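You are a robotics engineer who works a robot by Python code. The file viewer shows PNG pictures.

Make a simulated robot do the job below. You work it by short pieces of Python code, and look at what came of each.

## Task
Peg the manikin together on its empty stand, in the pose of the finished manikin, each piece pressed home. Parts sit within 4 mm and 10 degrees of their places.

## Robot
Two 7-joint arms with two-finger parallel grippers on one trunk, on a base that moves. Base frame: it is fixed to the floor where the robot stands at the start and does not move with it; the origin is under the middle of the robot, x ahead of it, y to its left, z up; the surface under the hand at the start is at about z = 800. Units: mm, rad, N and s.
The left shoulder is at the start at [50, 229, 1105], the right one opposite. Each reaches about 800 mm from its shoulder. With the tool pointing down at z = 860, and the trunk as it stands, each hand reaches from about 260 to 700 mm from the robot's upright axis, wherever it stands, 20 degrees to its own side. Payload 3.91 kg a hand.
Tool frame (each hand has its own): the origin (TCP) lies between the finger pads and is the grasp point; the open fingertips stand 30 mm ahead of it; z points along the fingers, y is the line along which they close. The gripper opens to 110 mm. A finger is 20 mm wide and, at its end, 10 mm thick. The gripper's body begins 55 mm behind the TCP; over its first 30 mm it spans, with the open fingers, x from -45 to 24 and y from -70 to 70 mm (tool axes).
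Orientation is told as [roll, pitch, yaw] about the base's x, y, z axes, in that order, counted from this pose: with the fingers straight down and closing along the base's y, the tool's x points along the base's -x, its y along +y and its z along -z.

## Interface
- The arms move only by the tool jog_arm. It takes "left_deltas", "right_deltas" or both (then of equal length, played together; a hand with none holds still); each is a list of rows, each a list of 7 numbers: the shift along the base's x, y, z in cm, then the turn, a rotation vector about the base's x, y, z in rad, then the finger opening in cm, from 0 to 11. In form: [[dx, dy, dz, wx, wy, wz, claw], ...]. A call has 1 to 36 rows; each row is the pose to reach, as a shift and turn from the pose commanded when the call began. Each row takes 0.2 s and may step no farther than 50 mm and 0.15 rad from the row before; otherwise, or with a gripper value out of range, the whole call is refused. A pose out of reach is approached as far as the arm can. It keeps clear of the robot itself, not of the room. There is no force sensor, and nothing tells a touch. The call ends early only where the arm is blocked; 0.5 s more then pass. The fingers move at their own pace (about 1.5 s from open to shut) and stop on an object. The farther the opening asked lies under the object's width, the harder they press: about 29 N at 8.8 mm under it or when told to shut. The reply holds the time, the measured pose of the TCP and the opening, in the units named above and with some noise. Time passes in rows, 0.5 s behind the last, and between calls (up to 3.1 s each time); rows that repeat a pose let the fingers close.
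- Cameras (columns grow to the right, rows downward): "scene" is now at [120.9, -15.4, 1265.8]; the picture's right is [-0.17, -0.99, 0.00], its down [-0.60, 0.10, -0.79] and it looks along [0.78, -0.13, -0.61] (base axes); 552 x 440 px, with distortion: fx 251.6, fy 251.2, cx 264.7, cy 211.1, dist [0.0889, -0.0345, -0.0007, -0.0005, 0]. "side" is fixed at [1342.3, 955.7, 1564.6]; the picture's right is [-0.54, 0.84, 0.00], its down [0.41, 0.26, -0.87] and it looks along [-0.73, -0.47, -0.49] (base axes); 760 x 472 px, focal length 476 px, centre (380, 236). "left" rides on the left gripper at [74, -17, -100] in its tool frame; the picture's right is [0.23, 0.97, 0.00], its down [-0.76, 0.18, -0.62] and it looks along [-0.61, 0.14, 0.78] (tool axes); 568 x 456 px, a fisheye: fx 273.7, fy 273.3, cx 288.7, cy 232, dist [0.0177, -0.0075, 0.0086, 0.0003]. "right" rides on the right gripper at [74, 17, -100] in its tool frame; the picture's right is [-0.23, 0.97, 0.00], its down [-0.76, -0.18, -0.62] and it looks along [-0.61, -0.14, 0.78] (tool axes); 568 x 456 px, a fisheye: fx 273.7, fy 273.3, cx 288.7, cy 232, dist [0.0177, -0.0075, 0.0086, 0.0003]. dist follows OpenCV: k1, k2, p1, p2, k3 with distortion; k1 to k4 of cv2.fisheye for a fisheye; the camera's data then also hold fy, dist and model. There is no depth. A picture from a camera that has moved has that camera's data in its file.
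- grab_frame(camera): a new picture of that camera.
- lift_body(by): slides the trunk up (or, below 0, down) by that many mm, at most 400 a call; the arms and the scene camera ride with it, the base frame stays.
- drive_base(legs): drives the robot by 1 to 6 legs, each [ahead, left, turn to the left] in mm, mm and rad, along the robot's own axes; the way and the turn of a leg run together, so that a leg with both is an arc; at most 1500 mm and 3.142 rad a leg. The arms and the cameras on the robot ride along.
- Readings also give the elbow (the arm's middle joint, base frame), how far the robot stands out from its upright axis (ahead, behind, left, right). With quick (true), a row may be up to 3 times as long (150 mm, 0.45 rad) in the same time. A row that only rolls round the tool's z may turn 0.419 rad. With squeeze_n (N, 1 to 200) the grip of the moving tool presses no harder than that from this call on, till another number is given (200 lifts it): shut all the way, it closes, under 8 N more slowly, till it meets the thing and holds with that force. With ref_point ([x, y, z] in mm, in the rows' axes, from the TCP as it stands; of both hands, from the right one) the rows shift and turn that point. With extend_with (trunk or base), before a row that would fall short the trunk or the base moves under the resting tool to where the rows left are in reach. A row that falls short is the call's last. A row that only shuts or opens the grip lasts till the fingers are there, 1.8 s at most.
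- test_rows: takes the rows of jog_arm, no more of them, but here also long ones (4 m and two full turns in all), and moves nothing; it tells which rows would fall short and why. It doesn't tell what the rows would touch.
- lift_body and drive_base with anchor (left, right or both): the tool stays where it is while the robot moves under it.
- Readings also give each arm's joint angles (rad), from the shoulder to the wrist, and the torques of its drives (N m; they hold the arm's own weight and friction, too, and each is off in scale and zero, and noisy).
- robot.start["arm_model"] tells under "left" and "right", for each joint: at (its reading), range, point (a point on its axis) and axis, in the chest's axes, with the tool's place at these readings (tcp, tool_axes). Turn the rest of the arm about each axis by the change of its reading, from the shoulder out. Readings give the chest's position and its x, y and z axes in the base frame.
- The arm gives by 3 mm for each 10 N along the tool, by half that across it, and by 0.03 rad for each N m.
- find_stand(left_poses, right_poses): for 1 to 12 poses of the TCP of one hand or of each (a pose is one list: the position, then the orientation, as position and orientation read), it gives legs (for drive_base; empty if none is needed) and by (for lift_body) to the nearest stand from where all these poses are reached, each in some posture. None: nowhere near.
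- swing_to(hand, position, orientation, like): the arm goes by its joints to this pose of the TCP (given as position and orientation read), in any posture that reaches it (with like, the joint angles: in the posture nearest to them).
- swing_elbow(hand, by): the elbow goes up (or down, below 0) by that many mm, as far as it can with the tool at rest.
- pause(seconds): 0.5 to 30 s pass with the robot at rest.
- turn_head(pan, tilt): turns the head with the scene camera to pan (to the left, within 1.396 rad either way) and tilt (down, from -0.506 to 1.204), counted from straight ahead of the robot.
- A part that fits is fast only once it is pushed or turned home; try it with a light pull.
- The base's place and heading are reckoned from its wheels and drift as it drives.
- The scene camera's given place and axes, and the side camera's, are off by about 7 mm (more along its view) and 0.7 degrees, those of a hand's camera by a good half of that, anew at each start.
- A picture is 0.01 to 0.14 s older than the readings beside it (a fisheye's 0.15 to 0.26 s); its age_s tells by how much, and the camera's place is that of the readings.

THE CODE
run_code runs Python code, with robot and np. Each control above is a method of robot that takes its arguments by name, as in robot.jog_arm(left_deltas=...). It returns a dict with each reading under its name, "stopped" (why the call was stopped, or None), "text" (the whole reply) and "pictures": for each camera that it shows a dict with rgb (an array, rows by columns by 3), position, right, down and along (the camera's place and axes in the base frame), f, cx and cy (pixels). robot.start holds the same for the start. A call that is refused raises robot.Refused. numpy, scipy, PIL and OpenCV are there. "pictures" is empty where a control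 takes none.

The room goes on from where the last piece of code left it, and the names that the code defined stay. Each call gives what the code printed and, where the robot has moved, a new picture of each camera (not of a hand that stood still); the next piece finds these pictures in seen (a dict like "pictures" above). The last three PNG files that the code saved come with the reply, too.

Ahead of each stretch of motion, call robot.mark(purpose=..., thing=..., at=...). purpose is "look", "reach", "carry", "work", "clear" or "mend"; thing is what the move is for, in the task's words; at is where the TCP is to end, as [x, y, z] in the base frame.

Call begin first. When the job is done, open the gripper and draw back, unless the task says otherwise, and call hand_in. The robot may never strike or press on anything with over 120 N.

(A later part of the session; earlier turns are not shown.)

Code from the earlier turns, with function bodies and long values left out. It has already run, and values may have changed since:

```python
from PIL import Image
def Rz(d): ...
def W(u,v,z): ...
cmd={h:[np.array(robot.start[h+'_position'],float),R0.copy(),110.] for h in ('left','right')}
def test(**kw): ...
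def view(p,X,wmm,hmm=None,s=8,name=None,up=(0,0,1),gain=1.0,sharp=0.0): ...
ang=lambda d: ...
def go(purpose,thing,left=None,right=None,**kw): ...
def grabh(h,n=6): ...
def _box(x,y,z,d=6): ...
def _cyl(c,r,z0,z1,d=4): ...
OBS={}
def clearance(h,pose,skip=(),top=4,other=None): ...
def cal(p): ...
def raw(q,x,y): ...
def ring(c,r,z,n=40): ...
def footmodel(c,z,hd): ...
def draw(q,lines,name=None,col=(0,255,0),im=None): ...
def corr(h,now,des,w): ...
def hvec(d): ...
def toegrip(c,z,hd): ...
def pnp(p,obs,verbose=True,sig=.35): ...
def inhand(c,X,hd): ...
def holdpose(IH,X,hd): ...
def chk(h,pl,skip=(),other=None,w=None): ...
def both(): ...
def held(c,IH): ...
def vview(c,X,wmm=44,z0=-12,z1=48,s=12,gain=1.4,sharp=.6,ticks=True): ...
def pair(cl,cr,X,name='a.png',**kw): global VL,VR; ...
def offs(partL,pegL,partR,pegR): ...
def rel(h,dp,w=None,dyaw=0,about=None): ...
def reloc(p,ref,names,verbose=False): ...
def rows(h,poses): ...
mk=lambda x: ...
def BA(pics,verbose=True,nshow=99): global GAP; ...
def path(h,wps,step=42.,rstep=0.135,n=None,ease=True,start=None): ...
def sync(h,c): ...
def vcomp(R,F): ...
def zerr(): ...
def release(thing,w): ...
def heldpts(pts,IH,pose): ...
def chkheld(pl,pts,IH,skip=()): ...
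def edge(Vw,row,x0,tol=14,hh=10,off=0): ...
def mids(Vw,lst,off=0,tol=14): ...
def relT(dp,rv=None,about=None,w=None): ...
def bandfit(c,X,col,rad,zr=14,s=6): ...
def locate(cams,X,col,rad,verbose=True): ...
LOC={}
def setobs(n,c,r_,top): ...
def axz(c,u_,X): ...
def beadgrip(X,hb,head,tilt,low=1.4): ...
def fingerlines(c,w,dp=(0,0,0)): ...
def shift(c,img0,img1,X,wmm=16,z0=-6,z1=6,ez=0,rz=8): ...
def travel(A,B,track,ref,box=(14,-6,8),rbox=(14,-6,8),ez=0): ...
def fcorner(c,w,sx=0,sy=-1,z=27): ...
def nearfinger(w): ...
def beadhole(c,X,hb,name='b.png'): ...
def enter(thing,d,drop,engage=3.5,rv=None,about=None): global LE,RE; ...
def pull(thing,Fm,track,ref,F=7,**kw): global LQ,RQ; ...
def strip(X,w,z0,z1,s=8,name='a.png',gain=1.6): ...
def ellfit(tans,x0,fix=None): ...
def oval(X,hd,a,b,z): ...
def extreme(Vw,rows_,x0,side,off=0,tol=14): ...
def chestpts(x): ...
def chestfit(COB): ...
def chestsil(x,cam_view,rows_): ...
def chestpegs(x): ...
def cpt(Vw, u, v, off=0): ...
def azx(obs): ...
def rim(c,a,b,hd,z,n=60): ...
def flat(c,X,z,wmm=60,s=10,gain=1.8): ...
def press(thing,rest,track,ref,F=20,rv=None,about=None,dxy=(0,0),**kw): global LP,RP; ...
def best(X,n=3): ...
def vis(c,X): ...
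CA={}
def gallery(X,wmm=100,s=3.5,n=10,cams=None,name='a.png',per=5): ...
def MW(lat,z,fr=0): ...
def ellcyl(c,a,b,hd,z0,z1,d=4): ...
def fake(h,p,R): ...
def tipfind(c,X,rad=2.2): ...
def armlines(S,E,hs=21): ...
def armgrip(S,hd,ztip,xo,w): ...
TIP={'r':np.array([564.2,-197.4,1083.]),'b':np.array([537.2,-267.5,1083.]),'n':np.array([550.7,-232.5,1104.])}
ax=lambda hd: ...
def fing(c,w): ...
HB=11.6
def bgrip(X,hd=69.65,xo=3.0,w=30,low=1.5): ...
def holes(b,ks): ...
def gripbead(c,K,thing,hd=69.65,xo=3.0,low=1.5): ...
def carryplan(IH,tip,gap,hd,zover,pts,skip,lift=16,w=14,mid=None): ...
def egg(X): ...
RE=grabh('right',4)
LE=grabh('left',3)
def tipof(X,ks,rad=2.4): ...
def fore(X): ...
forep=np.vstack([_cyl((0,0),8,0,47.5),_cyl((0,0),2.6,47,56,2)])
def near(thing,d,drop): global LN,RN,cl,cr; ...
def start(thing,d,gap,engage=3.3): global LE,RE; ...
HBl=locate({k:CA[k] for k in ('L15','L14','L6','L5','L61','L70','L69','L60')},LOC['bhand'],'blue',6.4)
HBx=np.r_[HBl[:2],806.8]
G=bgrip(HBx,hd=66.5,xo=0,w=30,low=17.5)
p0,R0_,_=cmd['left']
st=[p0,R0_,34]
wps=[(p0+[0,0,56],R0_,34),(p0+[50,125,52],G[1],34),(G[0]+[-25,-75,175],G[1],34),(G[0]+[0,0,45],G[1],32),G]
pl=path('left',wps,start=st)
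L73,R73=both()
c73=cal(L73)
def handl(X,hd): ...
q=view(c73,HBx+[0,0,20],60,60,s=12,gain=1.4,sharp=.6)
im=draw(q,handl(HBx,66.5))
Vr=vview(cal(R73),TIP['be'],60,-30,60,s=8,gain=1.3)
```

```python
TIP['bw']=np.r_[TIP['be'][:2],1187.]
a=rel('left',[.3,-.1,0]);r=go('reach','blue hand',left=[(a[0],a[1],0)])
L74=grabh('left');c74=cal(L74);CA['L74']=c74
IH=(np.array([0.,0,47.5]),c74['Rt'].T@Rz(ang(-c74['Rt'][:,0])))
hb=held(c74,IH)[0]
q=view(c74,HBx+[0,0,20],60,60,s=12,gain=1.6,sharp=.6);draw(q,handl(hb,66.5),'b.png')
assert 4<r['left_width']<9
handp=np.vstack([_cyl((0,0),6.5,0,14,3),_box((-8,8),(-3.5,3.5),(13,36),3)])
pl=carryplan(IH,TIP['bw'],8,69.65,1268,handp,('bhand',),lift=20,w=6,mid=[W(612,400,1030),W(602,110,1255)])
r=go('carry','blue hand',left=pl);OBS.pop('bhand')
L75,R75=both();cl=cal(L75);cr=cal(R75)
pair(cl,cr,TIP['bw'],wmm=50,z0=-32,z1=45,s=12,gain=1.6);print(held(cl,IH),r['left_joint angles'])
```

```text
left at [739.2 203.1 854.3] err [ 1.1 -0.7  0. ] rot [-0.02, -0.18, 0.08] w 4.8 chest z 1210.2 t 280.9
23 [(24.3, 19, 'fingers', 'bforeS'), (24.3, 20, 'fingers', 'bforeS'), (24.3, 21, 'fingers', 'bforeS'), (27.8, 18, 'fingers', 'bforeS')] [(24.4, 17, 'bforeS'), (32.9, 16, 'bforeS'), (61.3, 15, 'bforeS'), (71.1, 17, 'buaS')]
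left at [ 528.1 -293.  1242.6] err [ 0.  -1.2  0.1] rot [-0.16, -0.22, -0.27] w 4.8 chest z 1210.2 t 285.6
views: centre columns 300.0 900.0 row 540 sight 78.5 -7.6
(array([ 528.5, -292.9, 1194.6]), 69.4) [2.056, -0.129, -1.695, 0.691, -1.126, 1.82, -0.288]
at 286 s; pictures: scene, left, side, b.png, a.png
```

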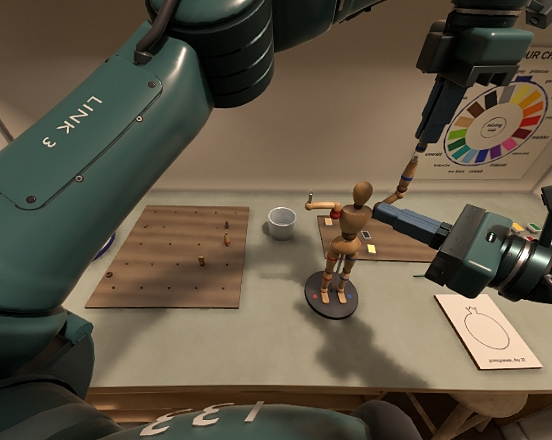

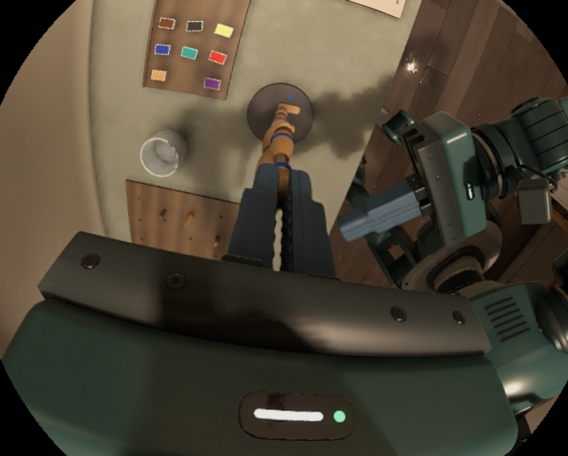

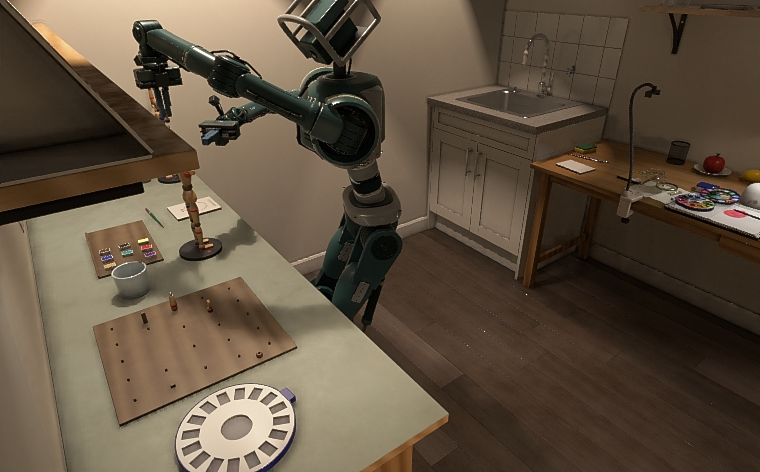

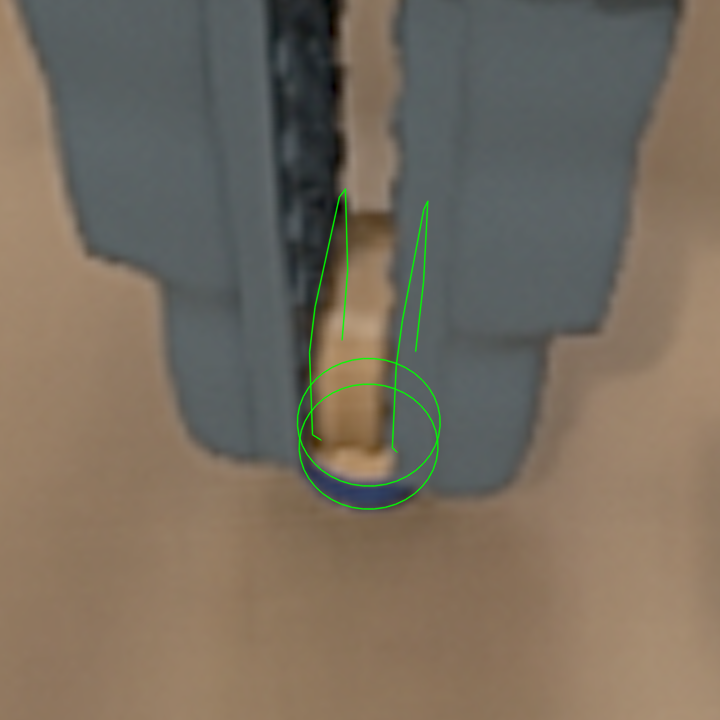

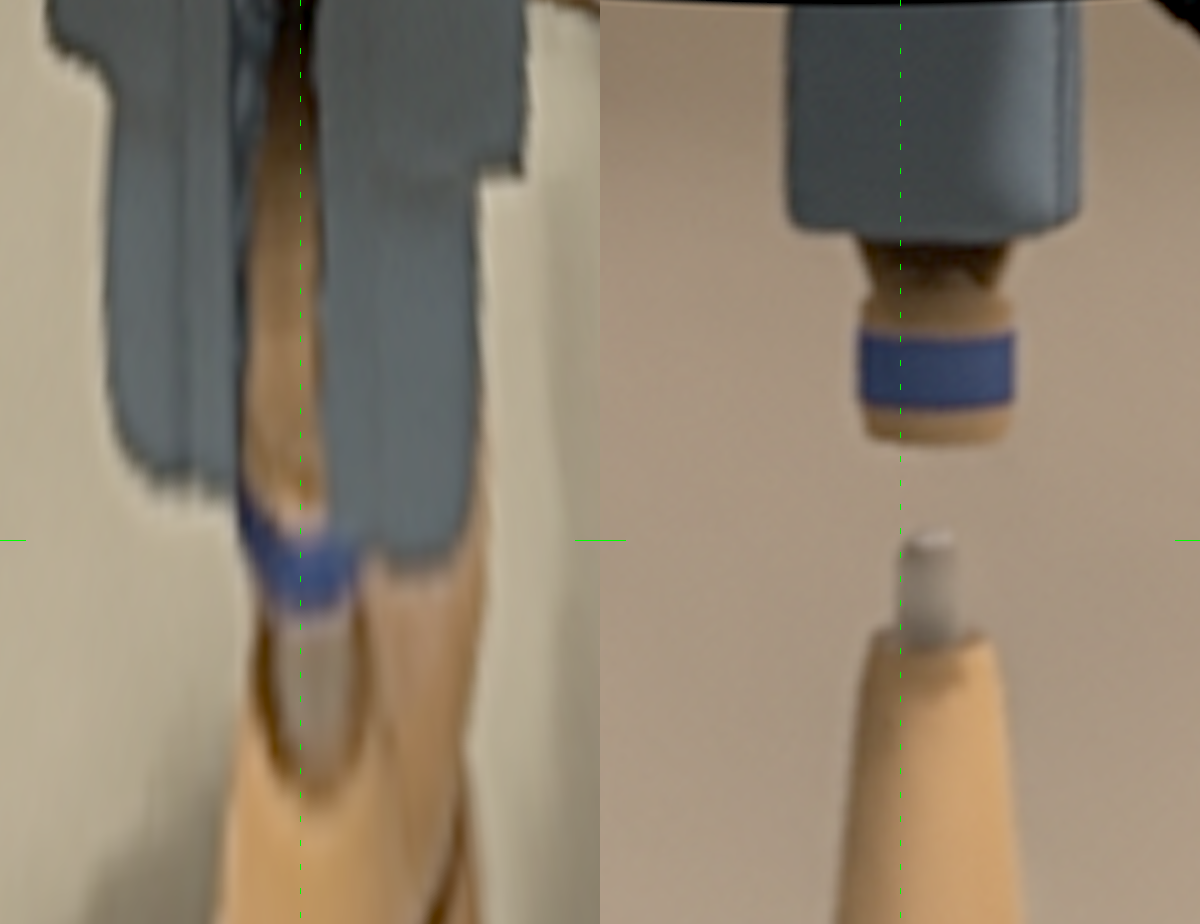

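```python
mR=mids(VR,[(370,859,1016),(420,863,1011),(590,898,958),(690,861,1002)],off=600,tol=10);mL=mids(VL,[(670,253,376),(700,254,375),(860,223,None)],tol=10)
d=offs(308,314.5,937,929.5);print(d)
near('blue hand',d,6.0)
pair(cl,cr,TIP['bw'],wmm=50,z0=-32,z1=32,s=12,gain=1.6);print(held(cl,IH))
```

```text
row 370: 857.3 1013.7 mid 935.5 width 13.0
row 420: 863.2 1009.1 mid 936.1 width 12.2
row 590: 894.8 952.1 mid 923.5 width 4.8
row 690: 858.6 1002.0 mid 930.3 width 12.0
row 670: 250.5 374.5 mid 312.5 width 10.3
row 700: 253.6 373.2 mid 313.4 width 10.0
row 860: 224.4 nan mid nan width nan
[-0.7 -0.5  0. ]
left at [ 529.  -292.4 1237.5] err [ 0.2 -1.2  1. ] rot [-0.05, -0.26, -0.27] w 4.8 chest z 1210.2 t 286.5
views: centre columns 300.0 900.0 row 384 sight 79.0 -7.6
(array([ 529.2, -291.9, 1189.6]), 69.4)
at 287 s; pictures: scene, left, side, a.png
```

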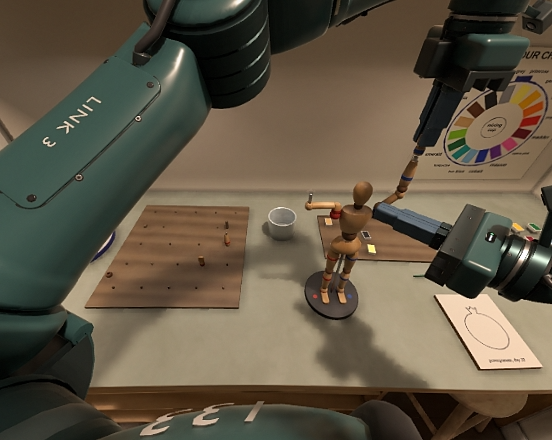

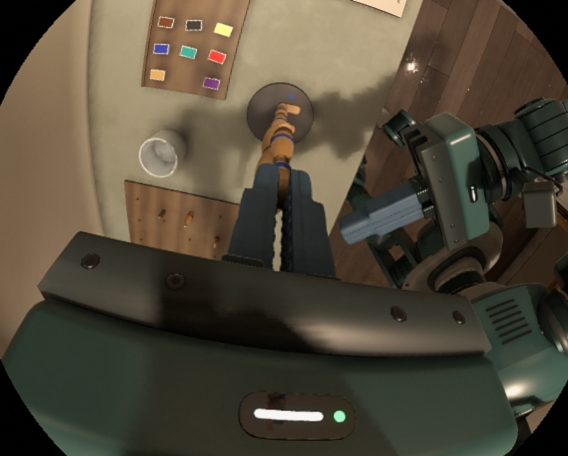

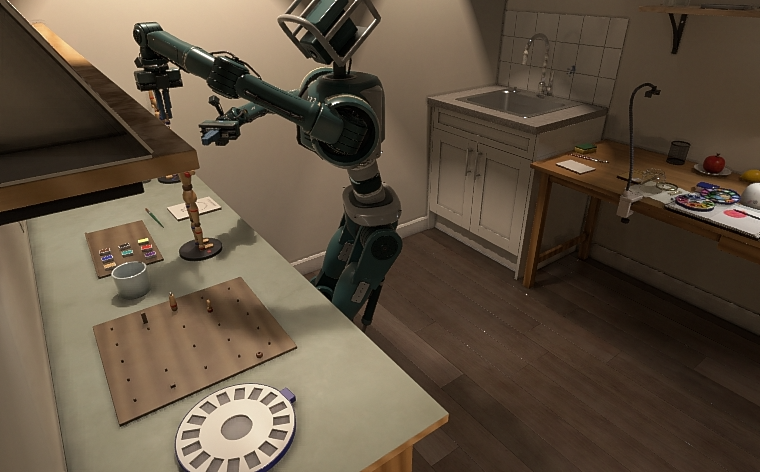

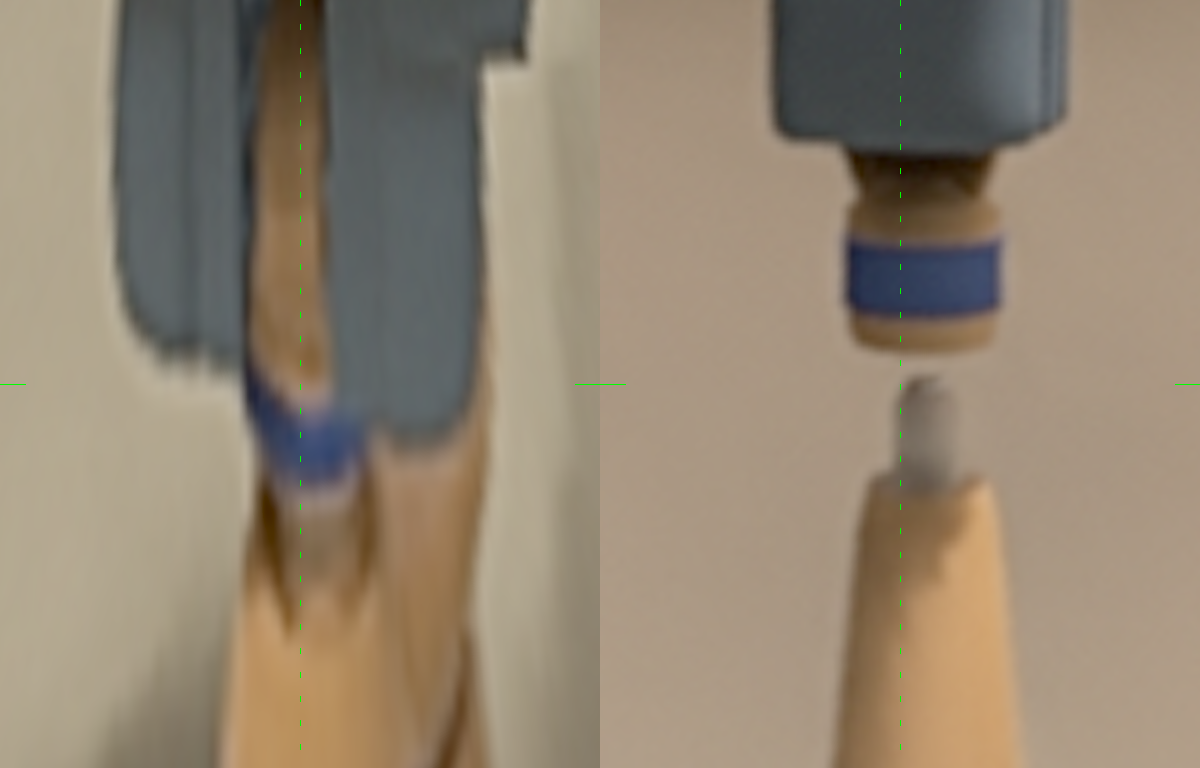

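```python
d=offs(316,318,923.5,928);print(d)
start('blue hand',d,2.7)
trk=TIP['bw']+[0,0,12];ref=TIP['be']+[0,0,8]
print(shift(cr,RN['rgb'],RE['rgb'],trk,30,-6,14,ez=-6),shift(cr,RN['rgb'],RE['rgb'],ref,26,-14,10,rz=4))
pair(cal(LE),cal(RE),TIP['bw'],wmm=50,z0=-32,z1=32,s=12,gain=1.6)
```

```text
[-0.1  0.4  0. ]
left at [ 528.4 -292.8 1231.5] err [-0.4 -1.2  1. ] rot [-0.16, -0.22, -0.27] w 4.8 chest z 1210.2 t 287.4
 entry lag [-0.7 -0.   0. ] [16.19, 3.88, 3.78, -3.33, -0.08, 0.06, 0.04]
(0.54, -6.85, 1.0) (0.09, -0.1, 1.0)
views: centre columns 300.0 900.0 row 384 sight 79.3 -7.6
at 287 s; pictures: scene, left, side, a.png
```

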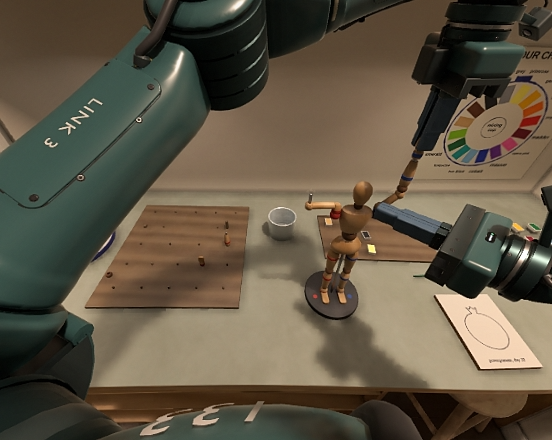

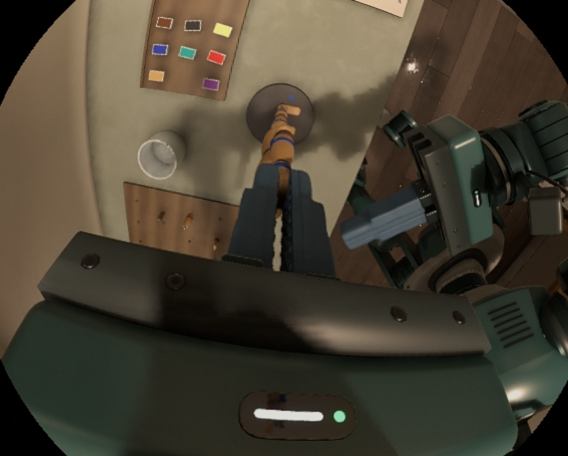

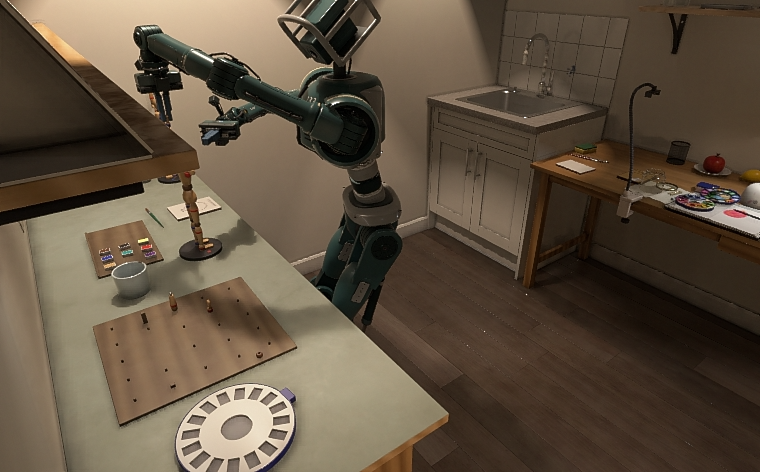

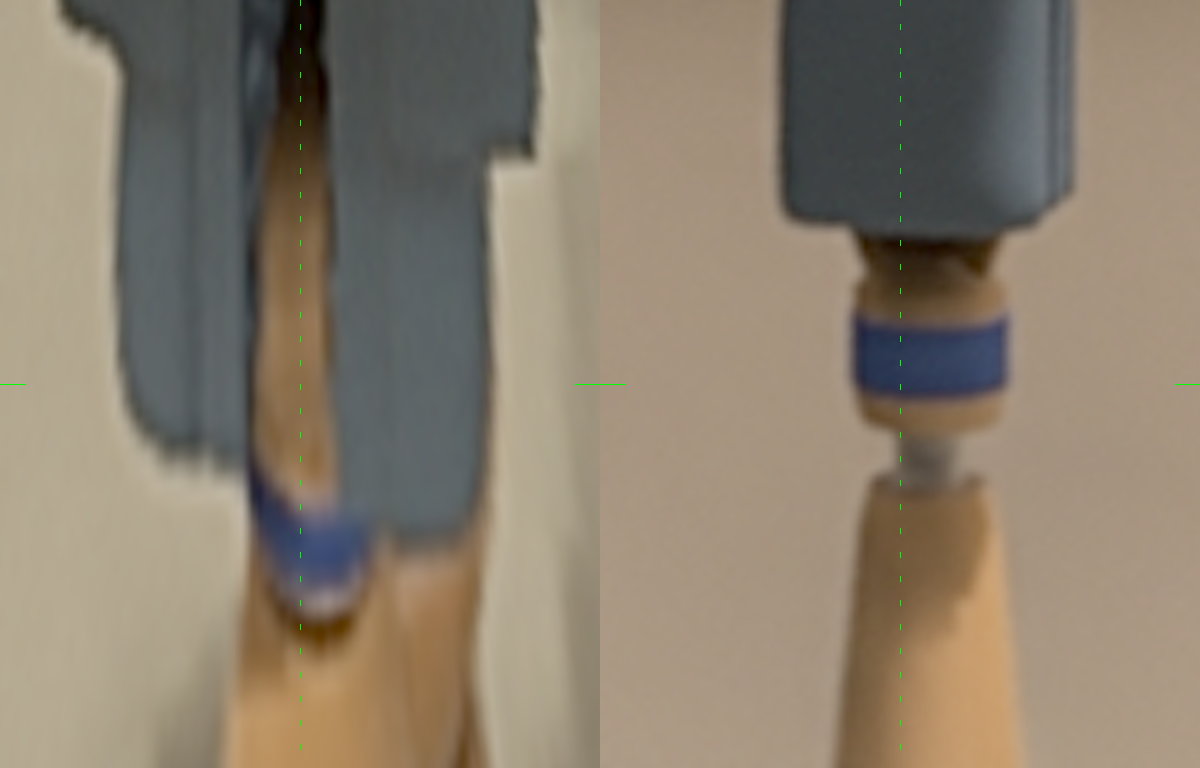

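```python
trk=TIP['bw']+[0,0,4]
Fm,dz=press('blue hand',5.0,trk,ref,F=19,box=(26,-6,14),rbox=(26,-14,10))
pair(cal(LP),cal(RP),TIP['bw'],wmm=50,z0=-32,z1=32,s=12,gain=1.6)
```

```text
left at [ 528.1 -292.1 1225.2] err [-0.8 -0.5  5.4] rot [-0.39, -0.19, -0.27] w 4.8 chest z 1209.2 t 288.3
  part (0.2, -6.06, 1.0) reference (0.45, -0.43, 1.0) -> moved up -5.63
 pressed: part -5.6 hand -6.3 of -5.0 force about 17 [10.86, 2.4, 1.91, -1.53, -0.1, 0.4, 0.12]
views: centre columns 300.0 900.0 row 384 sight 78.2 -8.1
at 288 s; pictures: scene, left, side, a.png
```

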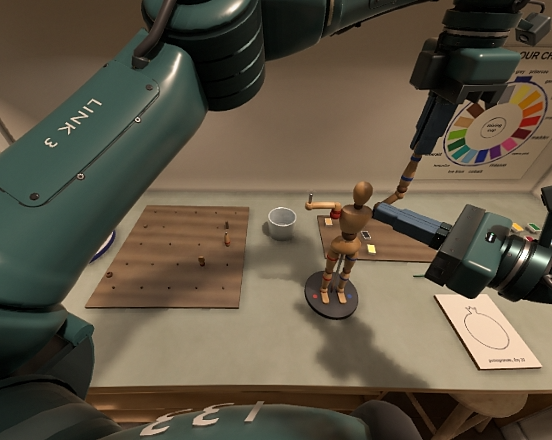

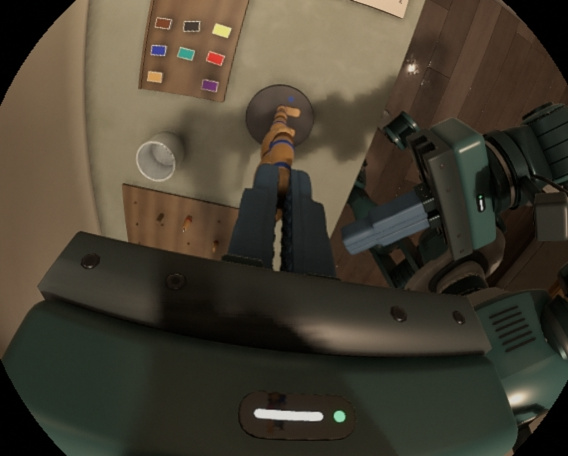

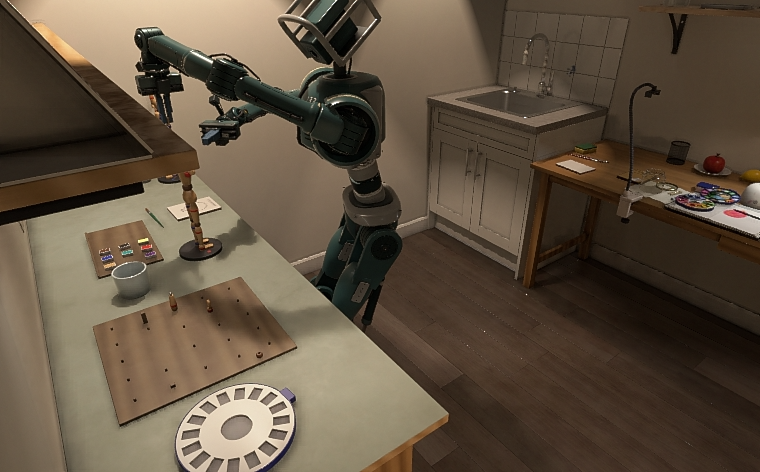

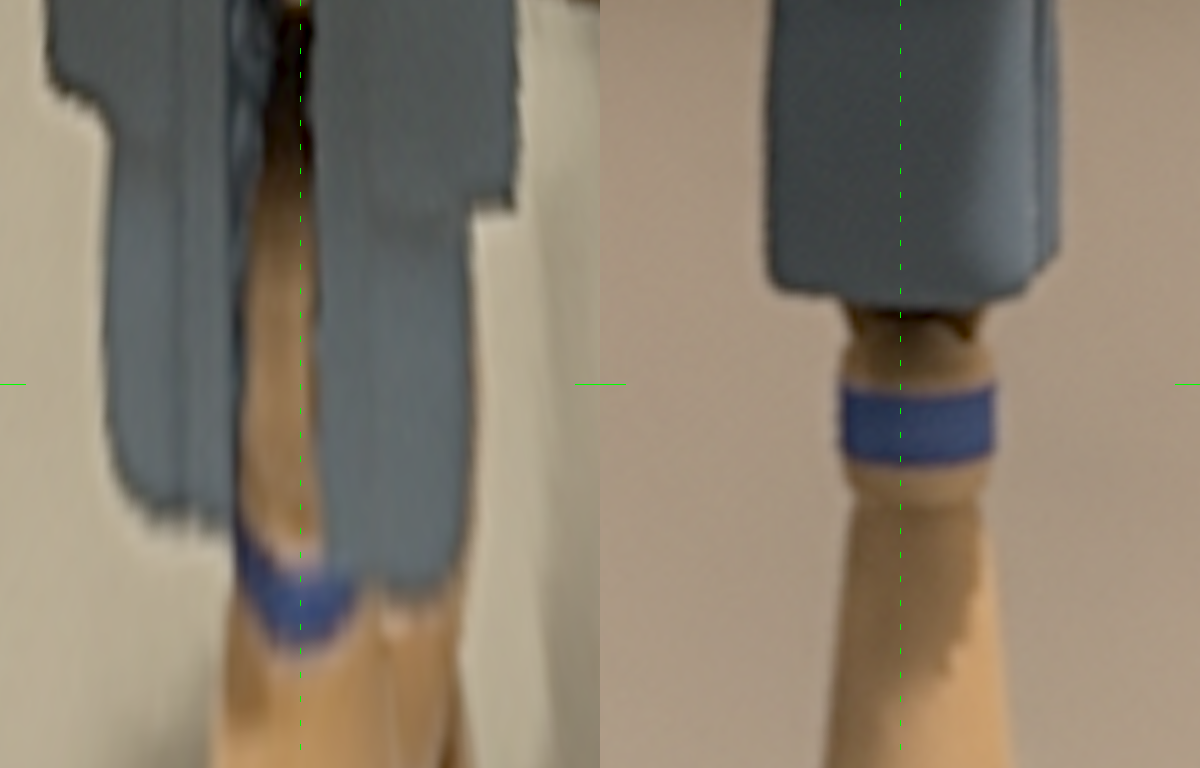

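```python
trk=TIP['bw']+[0,0,-4]
up=pull('blue hand',16.5,trk,ref,F=8,box=(22,-5,6),rbox=(26,-14,10))
strip(TIP['bw'],44,-32,28,s=8)
```

```text
left at [ 529.7 -292.2 1229.2] err [ 0.9 -0.6  2.1] rot [-0.1, -0.24, -0.27] w 4.8 chest z 1209.1 t 289.3
 pull: hand rose 4.0 [16.19, 2.69, 3.92, -3.01, -0.19, 0.06, 0.1]
  part (-0.77, 2.13, 1.0) reference (-0.49, 0.55, 1.0) -> moved up 1.58
at 289 s; pictures: scene, side, a.png
```

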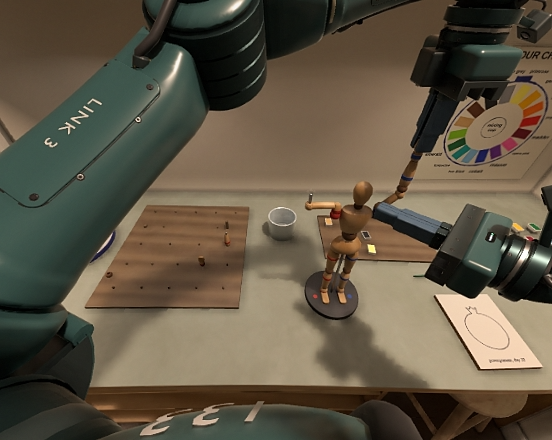

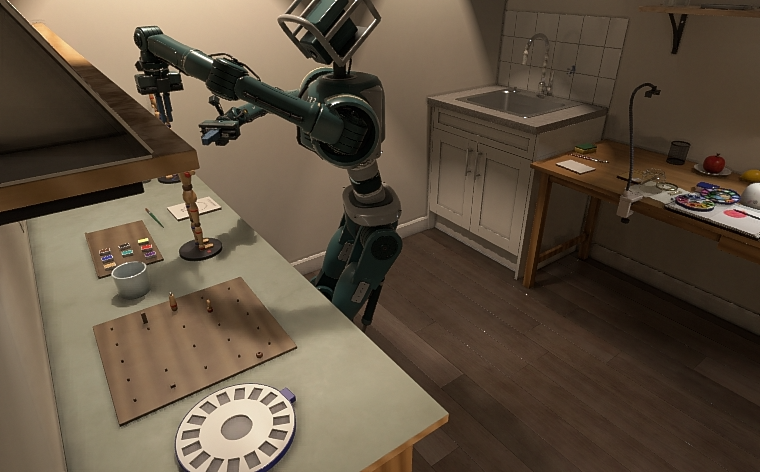

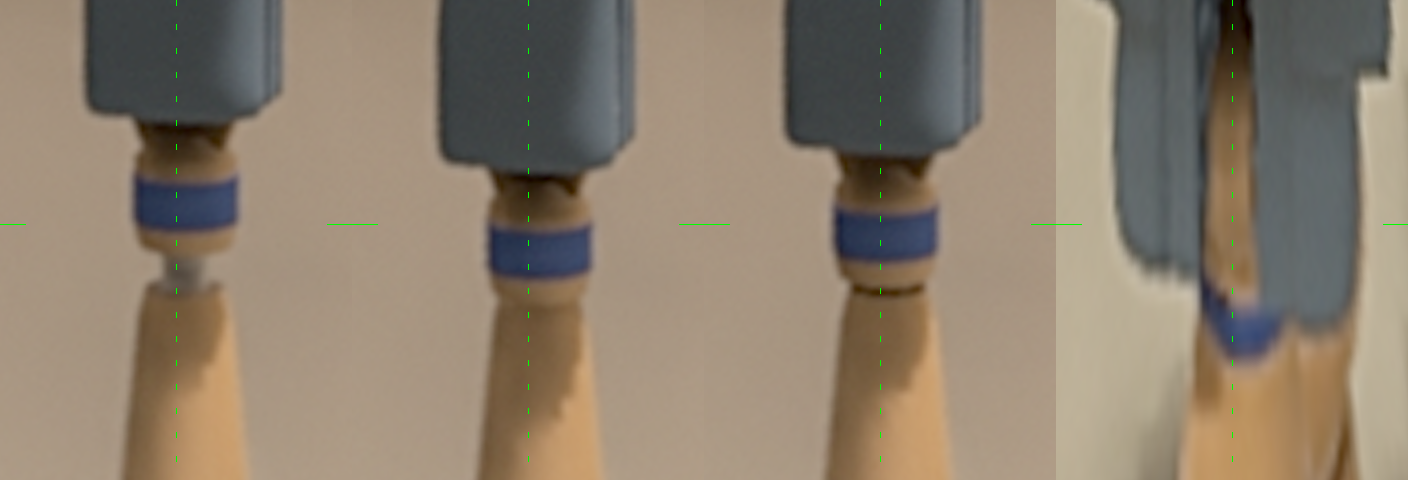

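```python
a=rel('left',[0,0,9.8])
go('mend','blue hand',left=[rel('left',[0,0,5]),a,a,a]);LN,RN=both();cl=cal(LN);cr=cal(RN)
pair(cl,cr,TIP['bw'],wmm=50,z0=-32,z1=32,s=12,gain=1.6);print(held(cl,IH))
```

```text
left at [ 529.1 -291.4 1237.4] err [0.3 0.2 0.5] rot [-0.1, -0.24, -0.27] w 4.8 chest z 1209.6 t 290.2
views: centre columns 300.0 900.0 row 384 sight 79.1 -7.8
(array([ 529.5, -291.6, 1189.5]), 69.4)
at 290 s; pictures: scene, left, side, a.png
```

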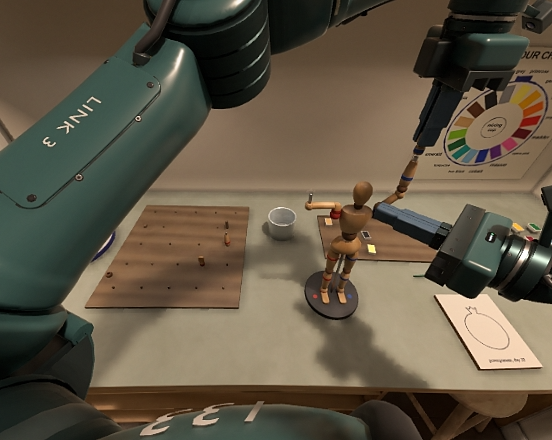

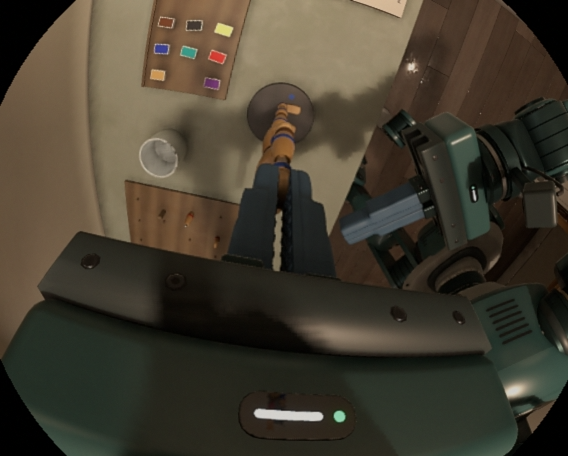

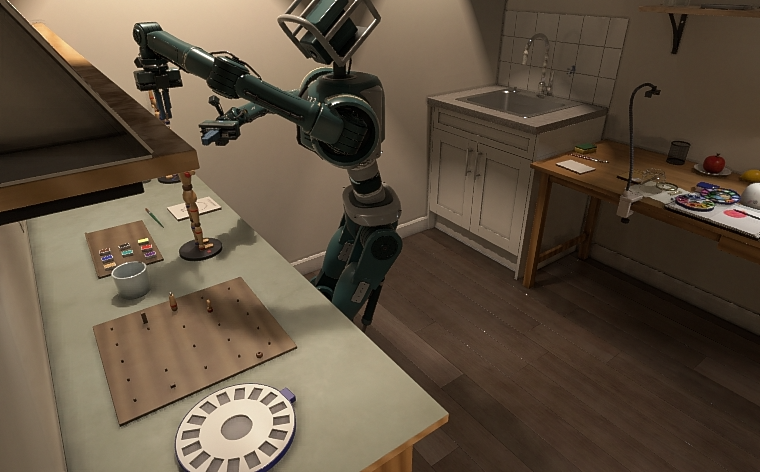

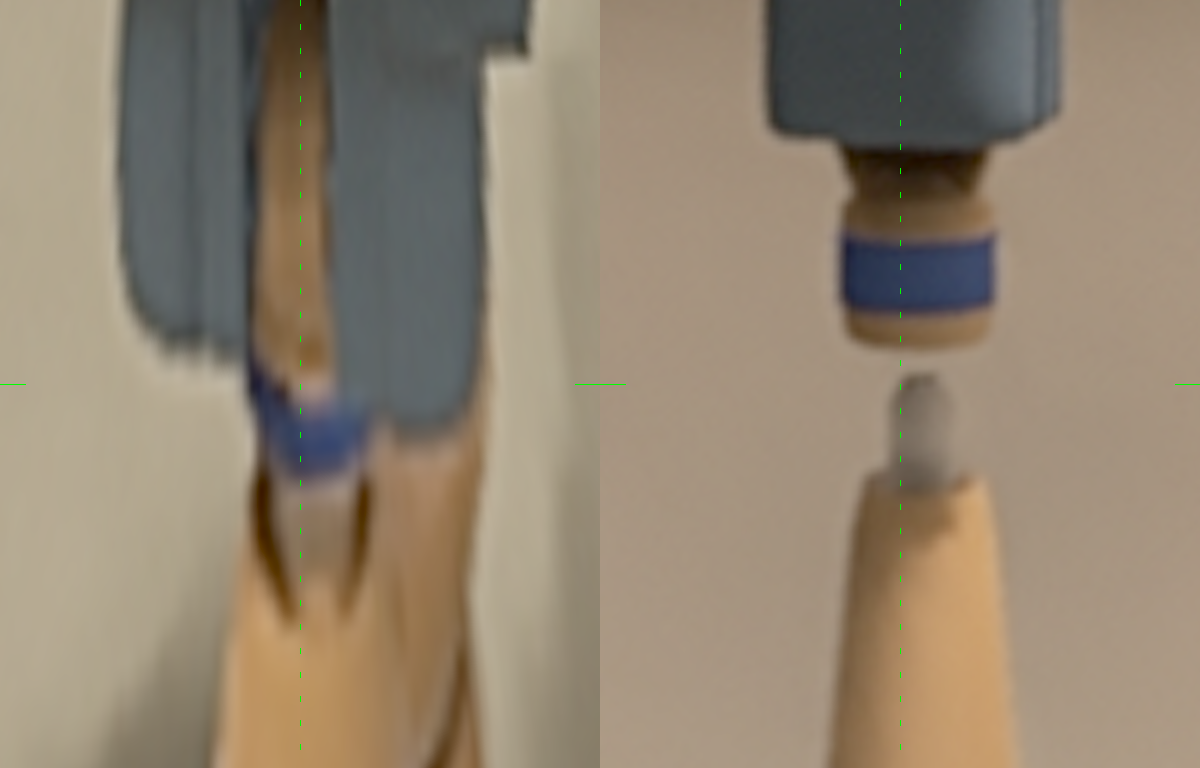

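```python
d=offs(317.5,312.5,918,922);print(d)
start('blue hand',d,2.8)
trk=TIP['bw']+[0,0,12]
print(shift(cr,RN['rgb'],RE['rgb'],trk,30,-6,14,ez=-6),shift(cr,RN['rgb'],RE['rgb'],ref,26,-14,10,rz=4))
pair(cal(LE),cal(RE),TIP['bw'],wmm=50,z0=-32,z1=32,s=12,gain=1.6)
```

```text
[0.5 0.3 0. ]
left at [ 528.8 -292.6 1231.8] err [ 0.4 -0.7  1. ] rot [-0.1, -0.24, -0.27] w 4.8 chest z 1209.6 t 291.2
 entry lag [ 0.2 -0.9  0.5] [15.78, 3.58, 3.81, -2.77, -0.04, -0.03, 0.08]
(0.13, -6.62, 1.0) (0.07, -0.04, 1.0)
views: centre columns 300.0 900.0 row 384 sight 78.6 -7.8
at 291 s; pictures: scene, left, side, a.png
```

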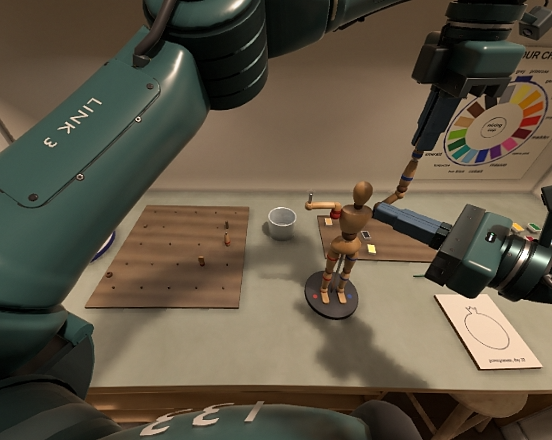

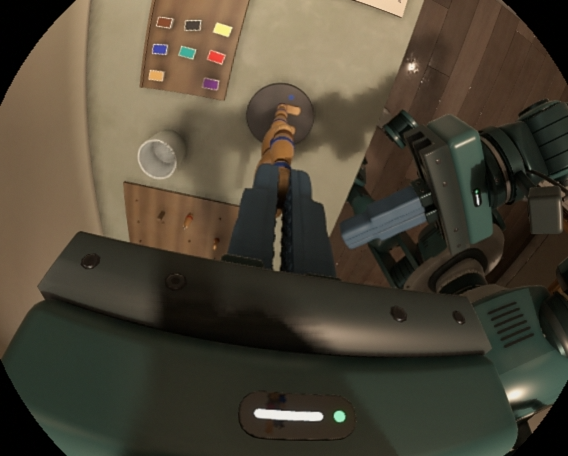

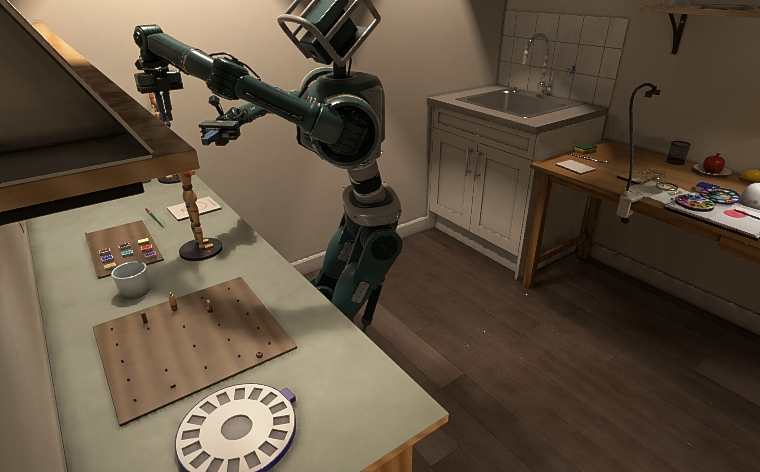

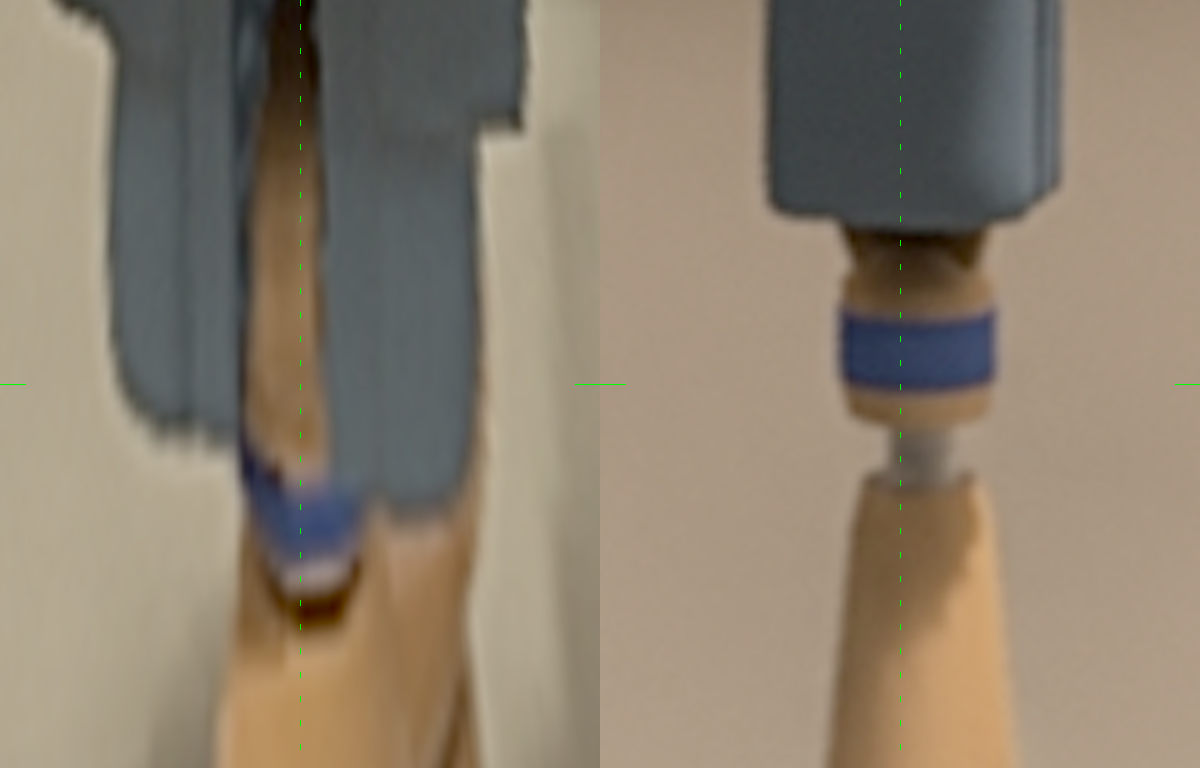

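```python
trk=TIP['bw']+[0,0,4]
Fm,dz=press('blue hand',6.0,trk,ref,F=24,box=(26,-6,14),rbox=(26,-14,10))
trk=TIP['bw']+[0,0,-4]
up=pull('blue hand',min(Fm,24),trk,ref,F=8,box=(22,-5,6),rbox=(26,-14,10))
strip(TIP['bw'],44,-32,28,s=8)
```

```text
left at [ 528.2 -292.2 1226.3] err [-0.2 -0.3  8.7] rot [-0.56, -0.32, -0.22] w 4.8 chest z 1209.3 t 292.1
  part (0.67, -6.65, 1.0) reference (0.61, -0.65, 1.0) -> moved up -6.0
 pressed: part -6.0 hand -5.5 of -6.0 force about 24 [8.76, 1.82, 1.18, -1.28, -0.02, 0.58, 0.07]
left at [ 528.3 -292.6 1226.7] err [-0.1 -0.7 -0.5] rot [-0.01, -0.15, -0.27] w 4.8 chest z 1209.4 t 293.0
 pull: hand rose 0.4 [17.92, 4.17, 4.91, -3.87, -0.11, -0.23, 0.07]
  part (-0.66, 0.97, 1.0) reference (-0.74, 0.8, 1.0) -> moved up 0.17
at 293 s; pictures: scene, left, side, a.png
```

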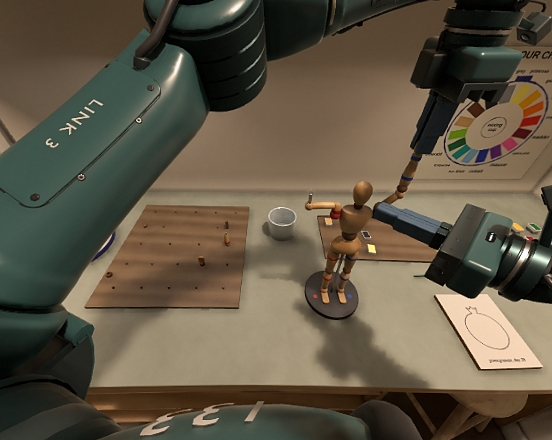

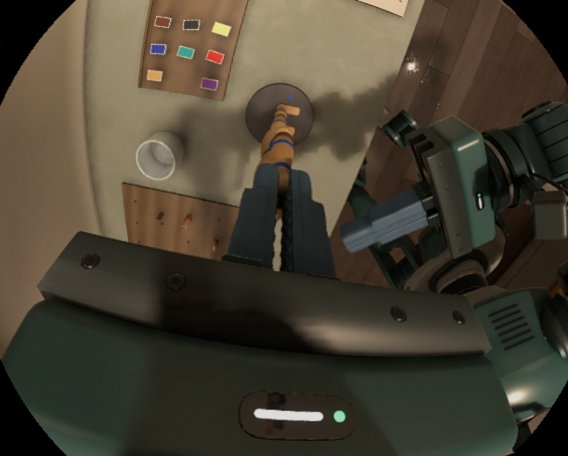

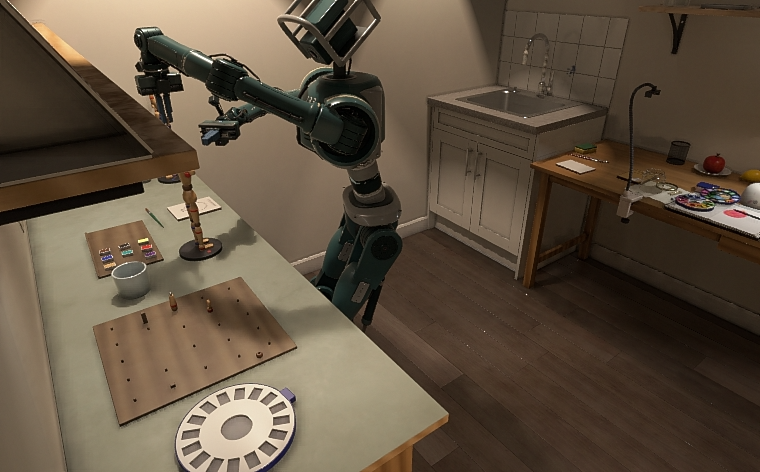

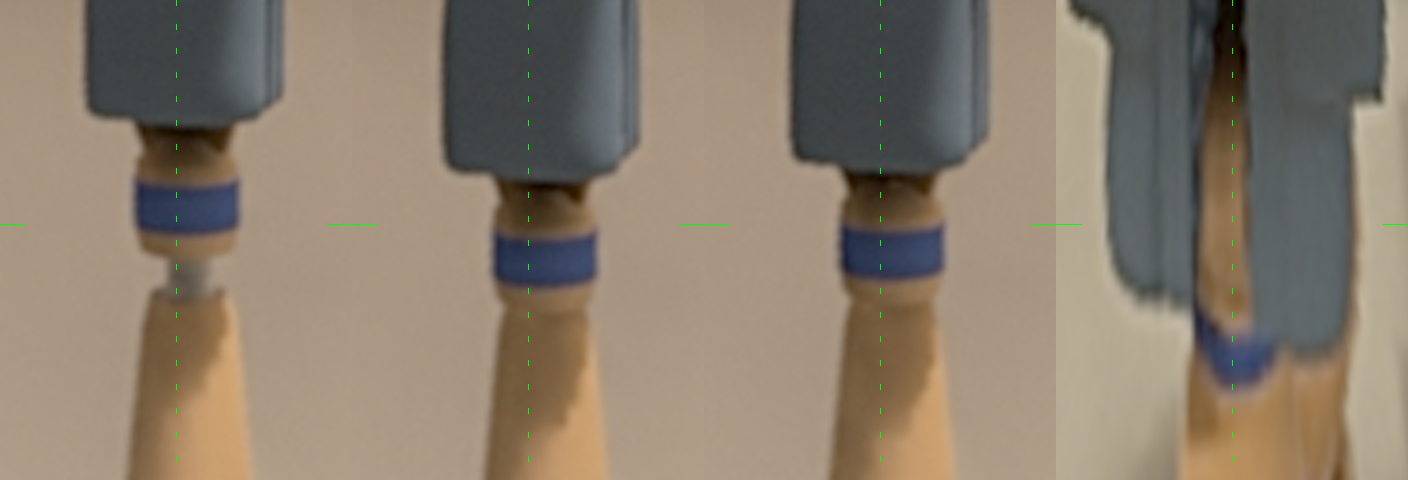

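```python
OBS['bhandS']=handp@Rz(69.65).T+np.r_[TIP['be'][:2],1178.5]
B1=holes('s1',['L6','L5','L31','L49','L39','L60','L61'])
G=bgrip(np.r_[B1[:2],807],xo=3);H=(G[0]+[0,0,20],G[1],30)
p0,R0_,_=cmd['left'];st=[p0,R0_,30]
wps=[(p0+[2,4,26],R0_,30),(p0+[55,130,12],G[1],30),(H[0]+[-35,-90,170],G[1],30),(H[0]+[0,0,35],G[1],30),H]
pl=path('left',wps,start=st)+[H,H]
print(len(pl),chk('left',pl[1:],skip=('s1',),other=cmd['right']),clearance('left',G))
release('blue hand',30)
r=go('reach','red elbow ball',left=pl)
L76,R76=both();c76=cal(L76);CA['L76']=c76
B1=holes('s1',['L6','L5','L31','L49','L39','L60','L61','L76'])
K=beadhole(c76,np.r_[B1[:2],B1[2]-HB],HB,name='b.png')
Vr=vview(cal(R76),MW(5,1150),190,-100,85,s=5,gain=1.3);Image.fromarray(Vr['im']).save('a.png')
```

```text
s1 [653.5 548.6 818.6] [0.9, 1.5, 0.6, 0.5, 0.4, 0.7, 0.8]
25 [(14.2, 0, 'fingers', 'bhandS'), (24.5, 21, 'fingers', 'pin'), (24.5, 22, 'fingers', 'pin'), (24.5, 23, 'fingers', 'pin')] [(2.5, 'fingers', 'board level'), (7.6, 'fingers', 's1'), (19.8, 'fingers', 'pin'), (75.5, 'body', 's1')]
left at [ 528.7 -292.9 1228.2] err [ 0.3 -1.   1. ] rot [0.03, -0.23, 0.01] w 30.1 chest z 1209.5 t 293.8
 hand sprang by 1.5
left at [808.9 280.2 859.3] err [ 1.1 -0.6  0.8] rot [-0.01, -0.18, -0.15] w 30.1 chest z 1206.8 t 298.9
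s1 [653.5 548.7 818.6] [0.9, 1.6, 0.5, 0.5, 0.4, 0.6, 0.8, 0.1]
hole found [ 0.2  0.  11.6]
at 299 s; pictures: scene, left, side, b.png, a.png
```

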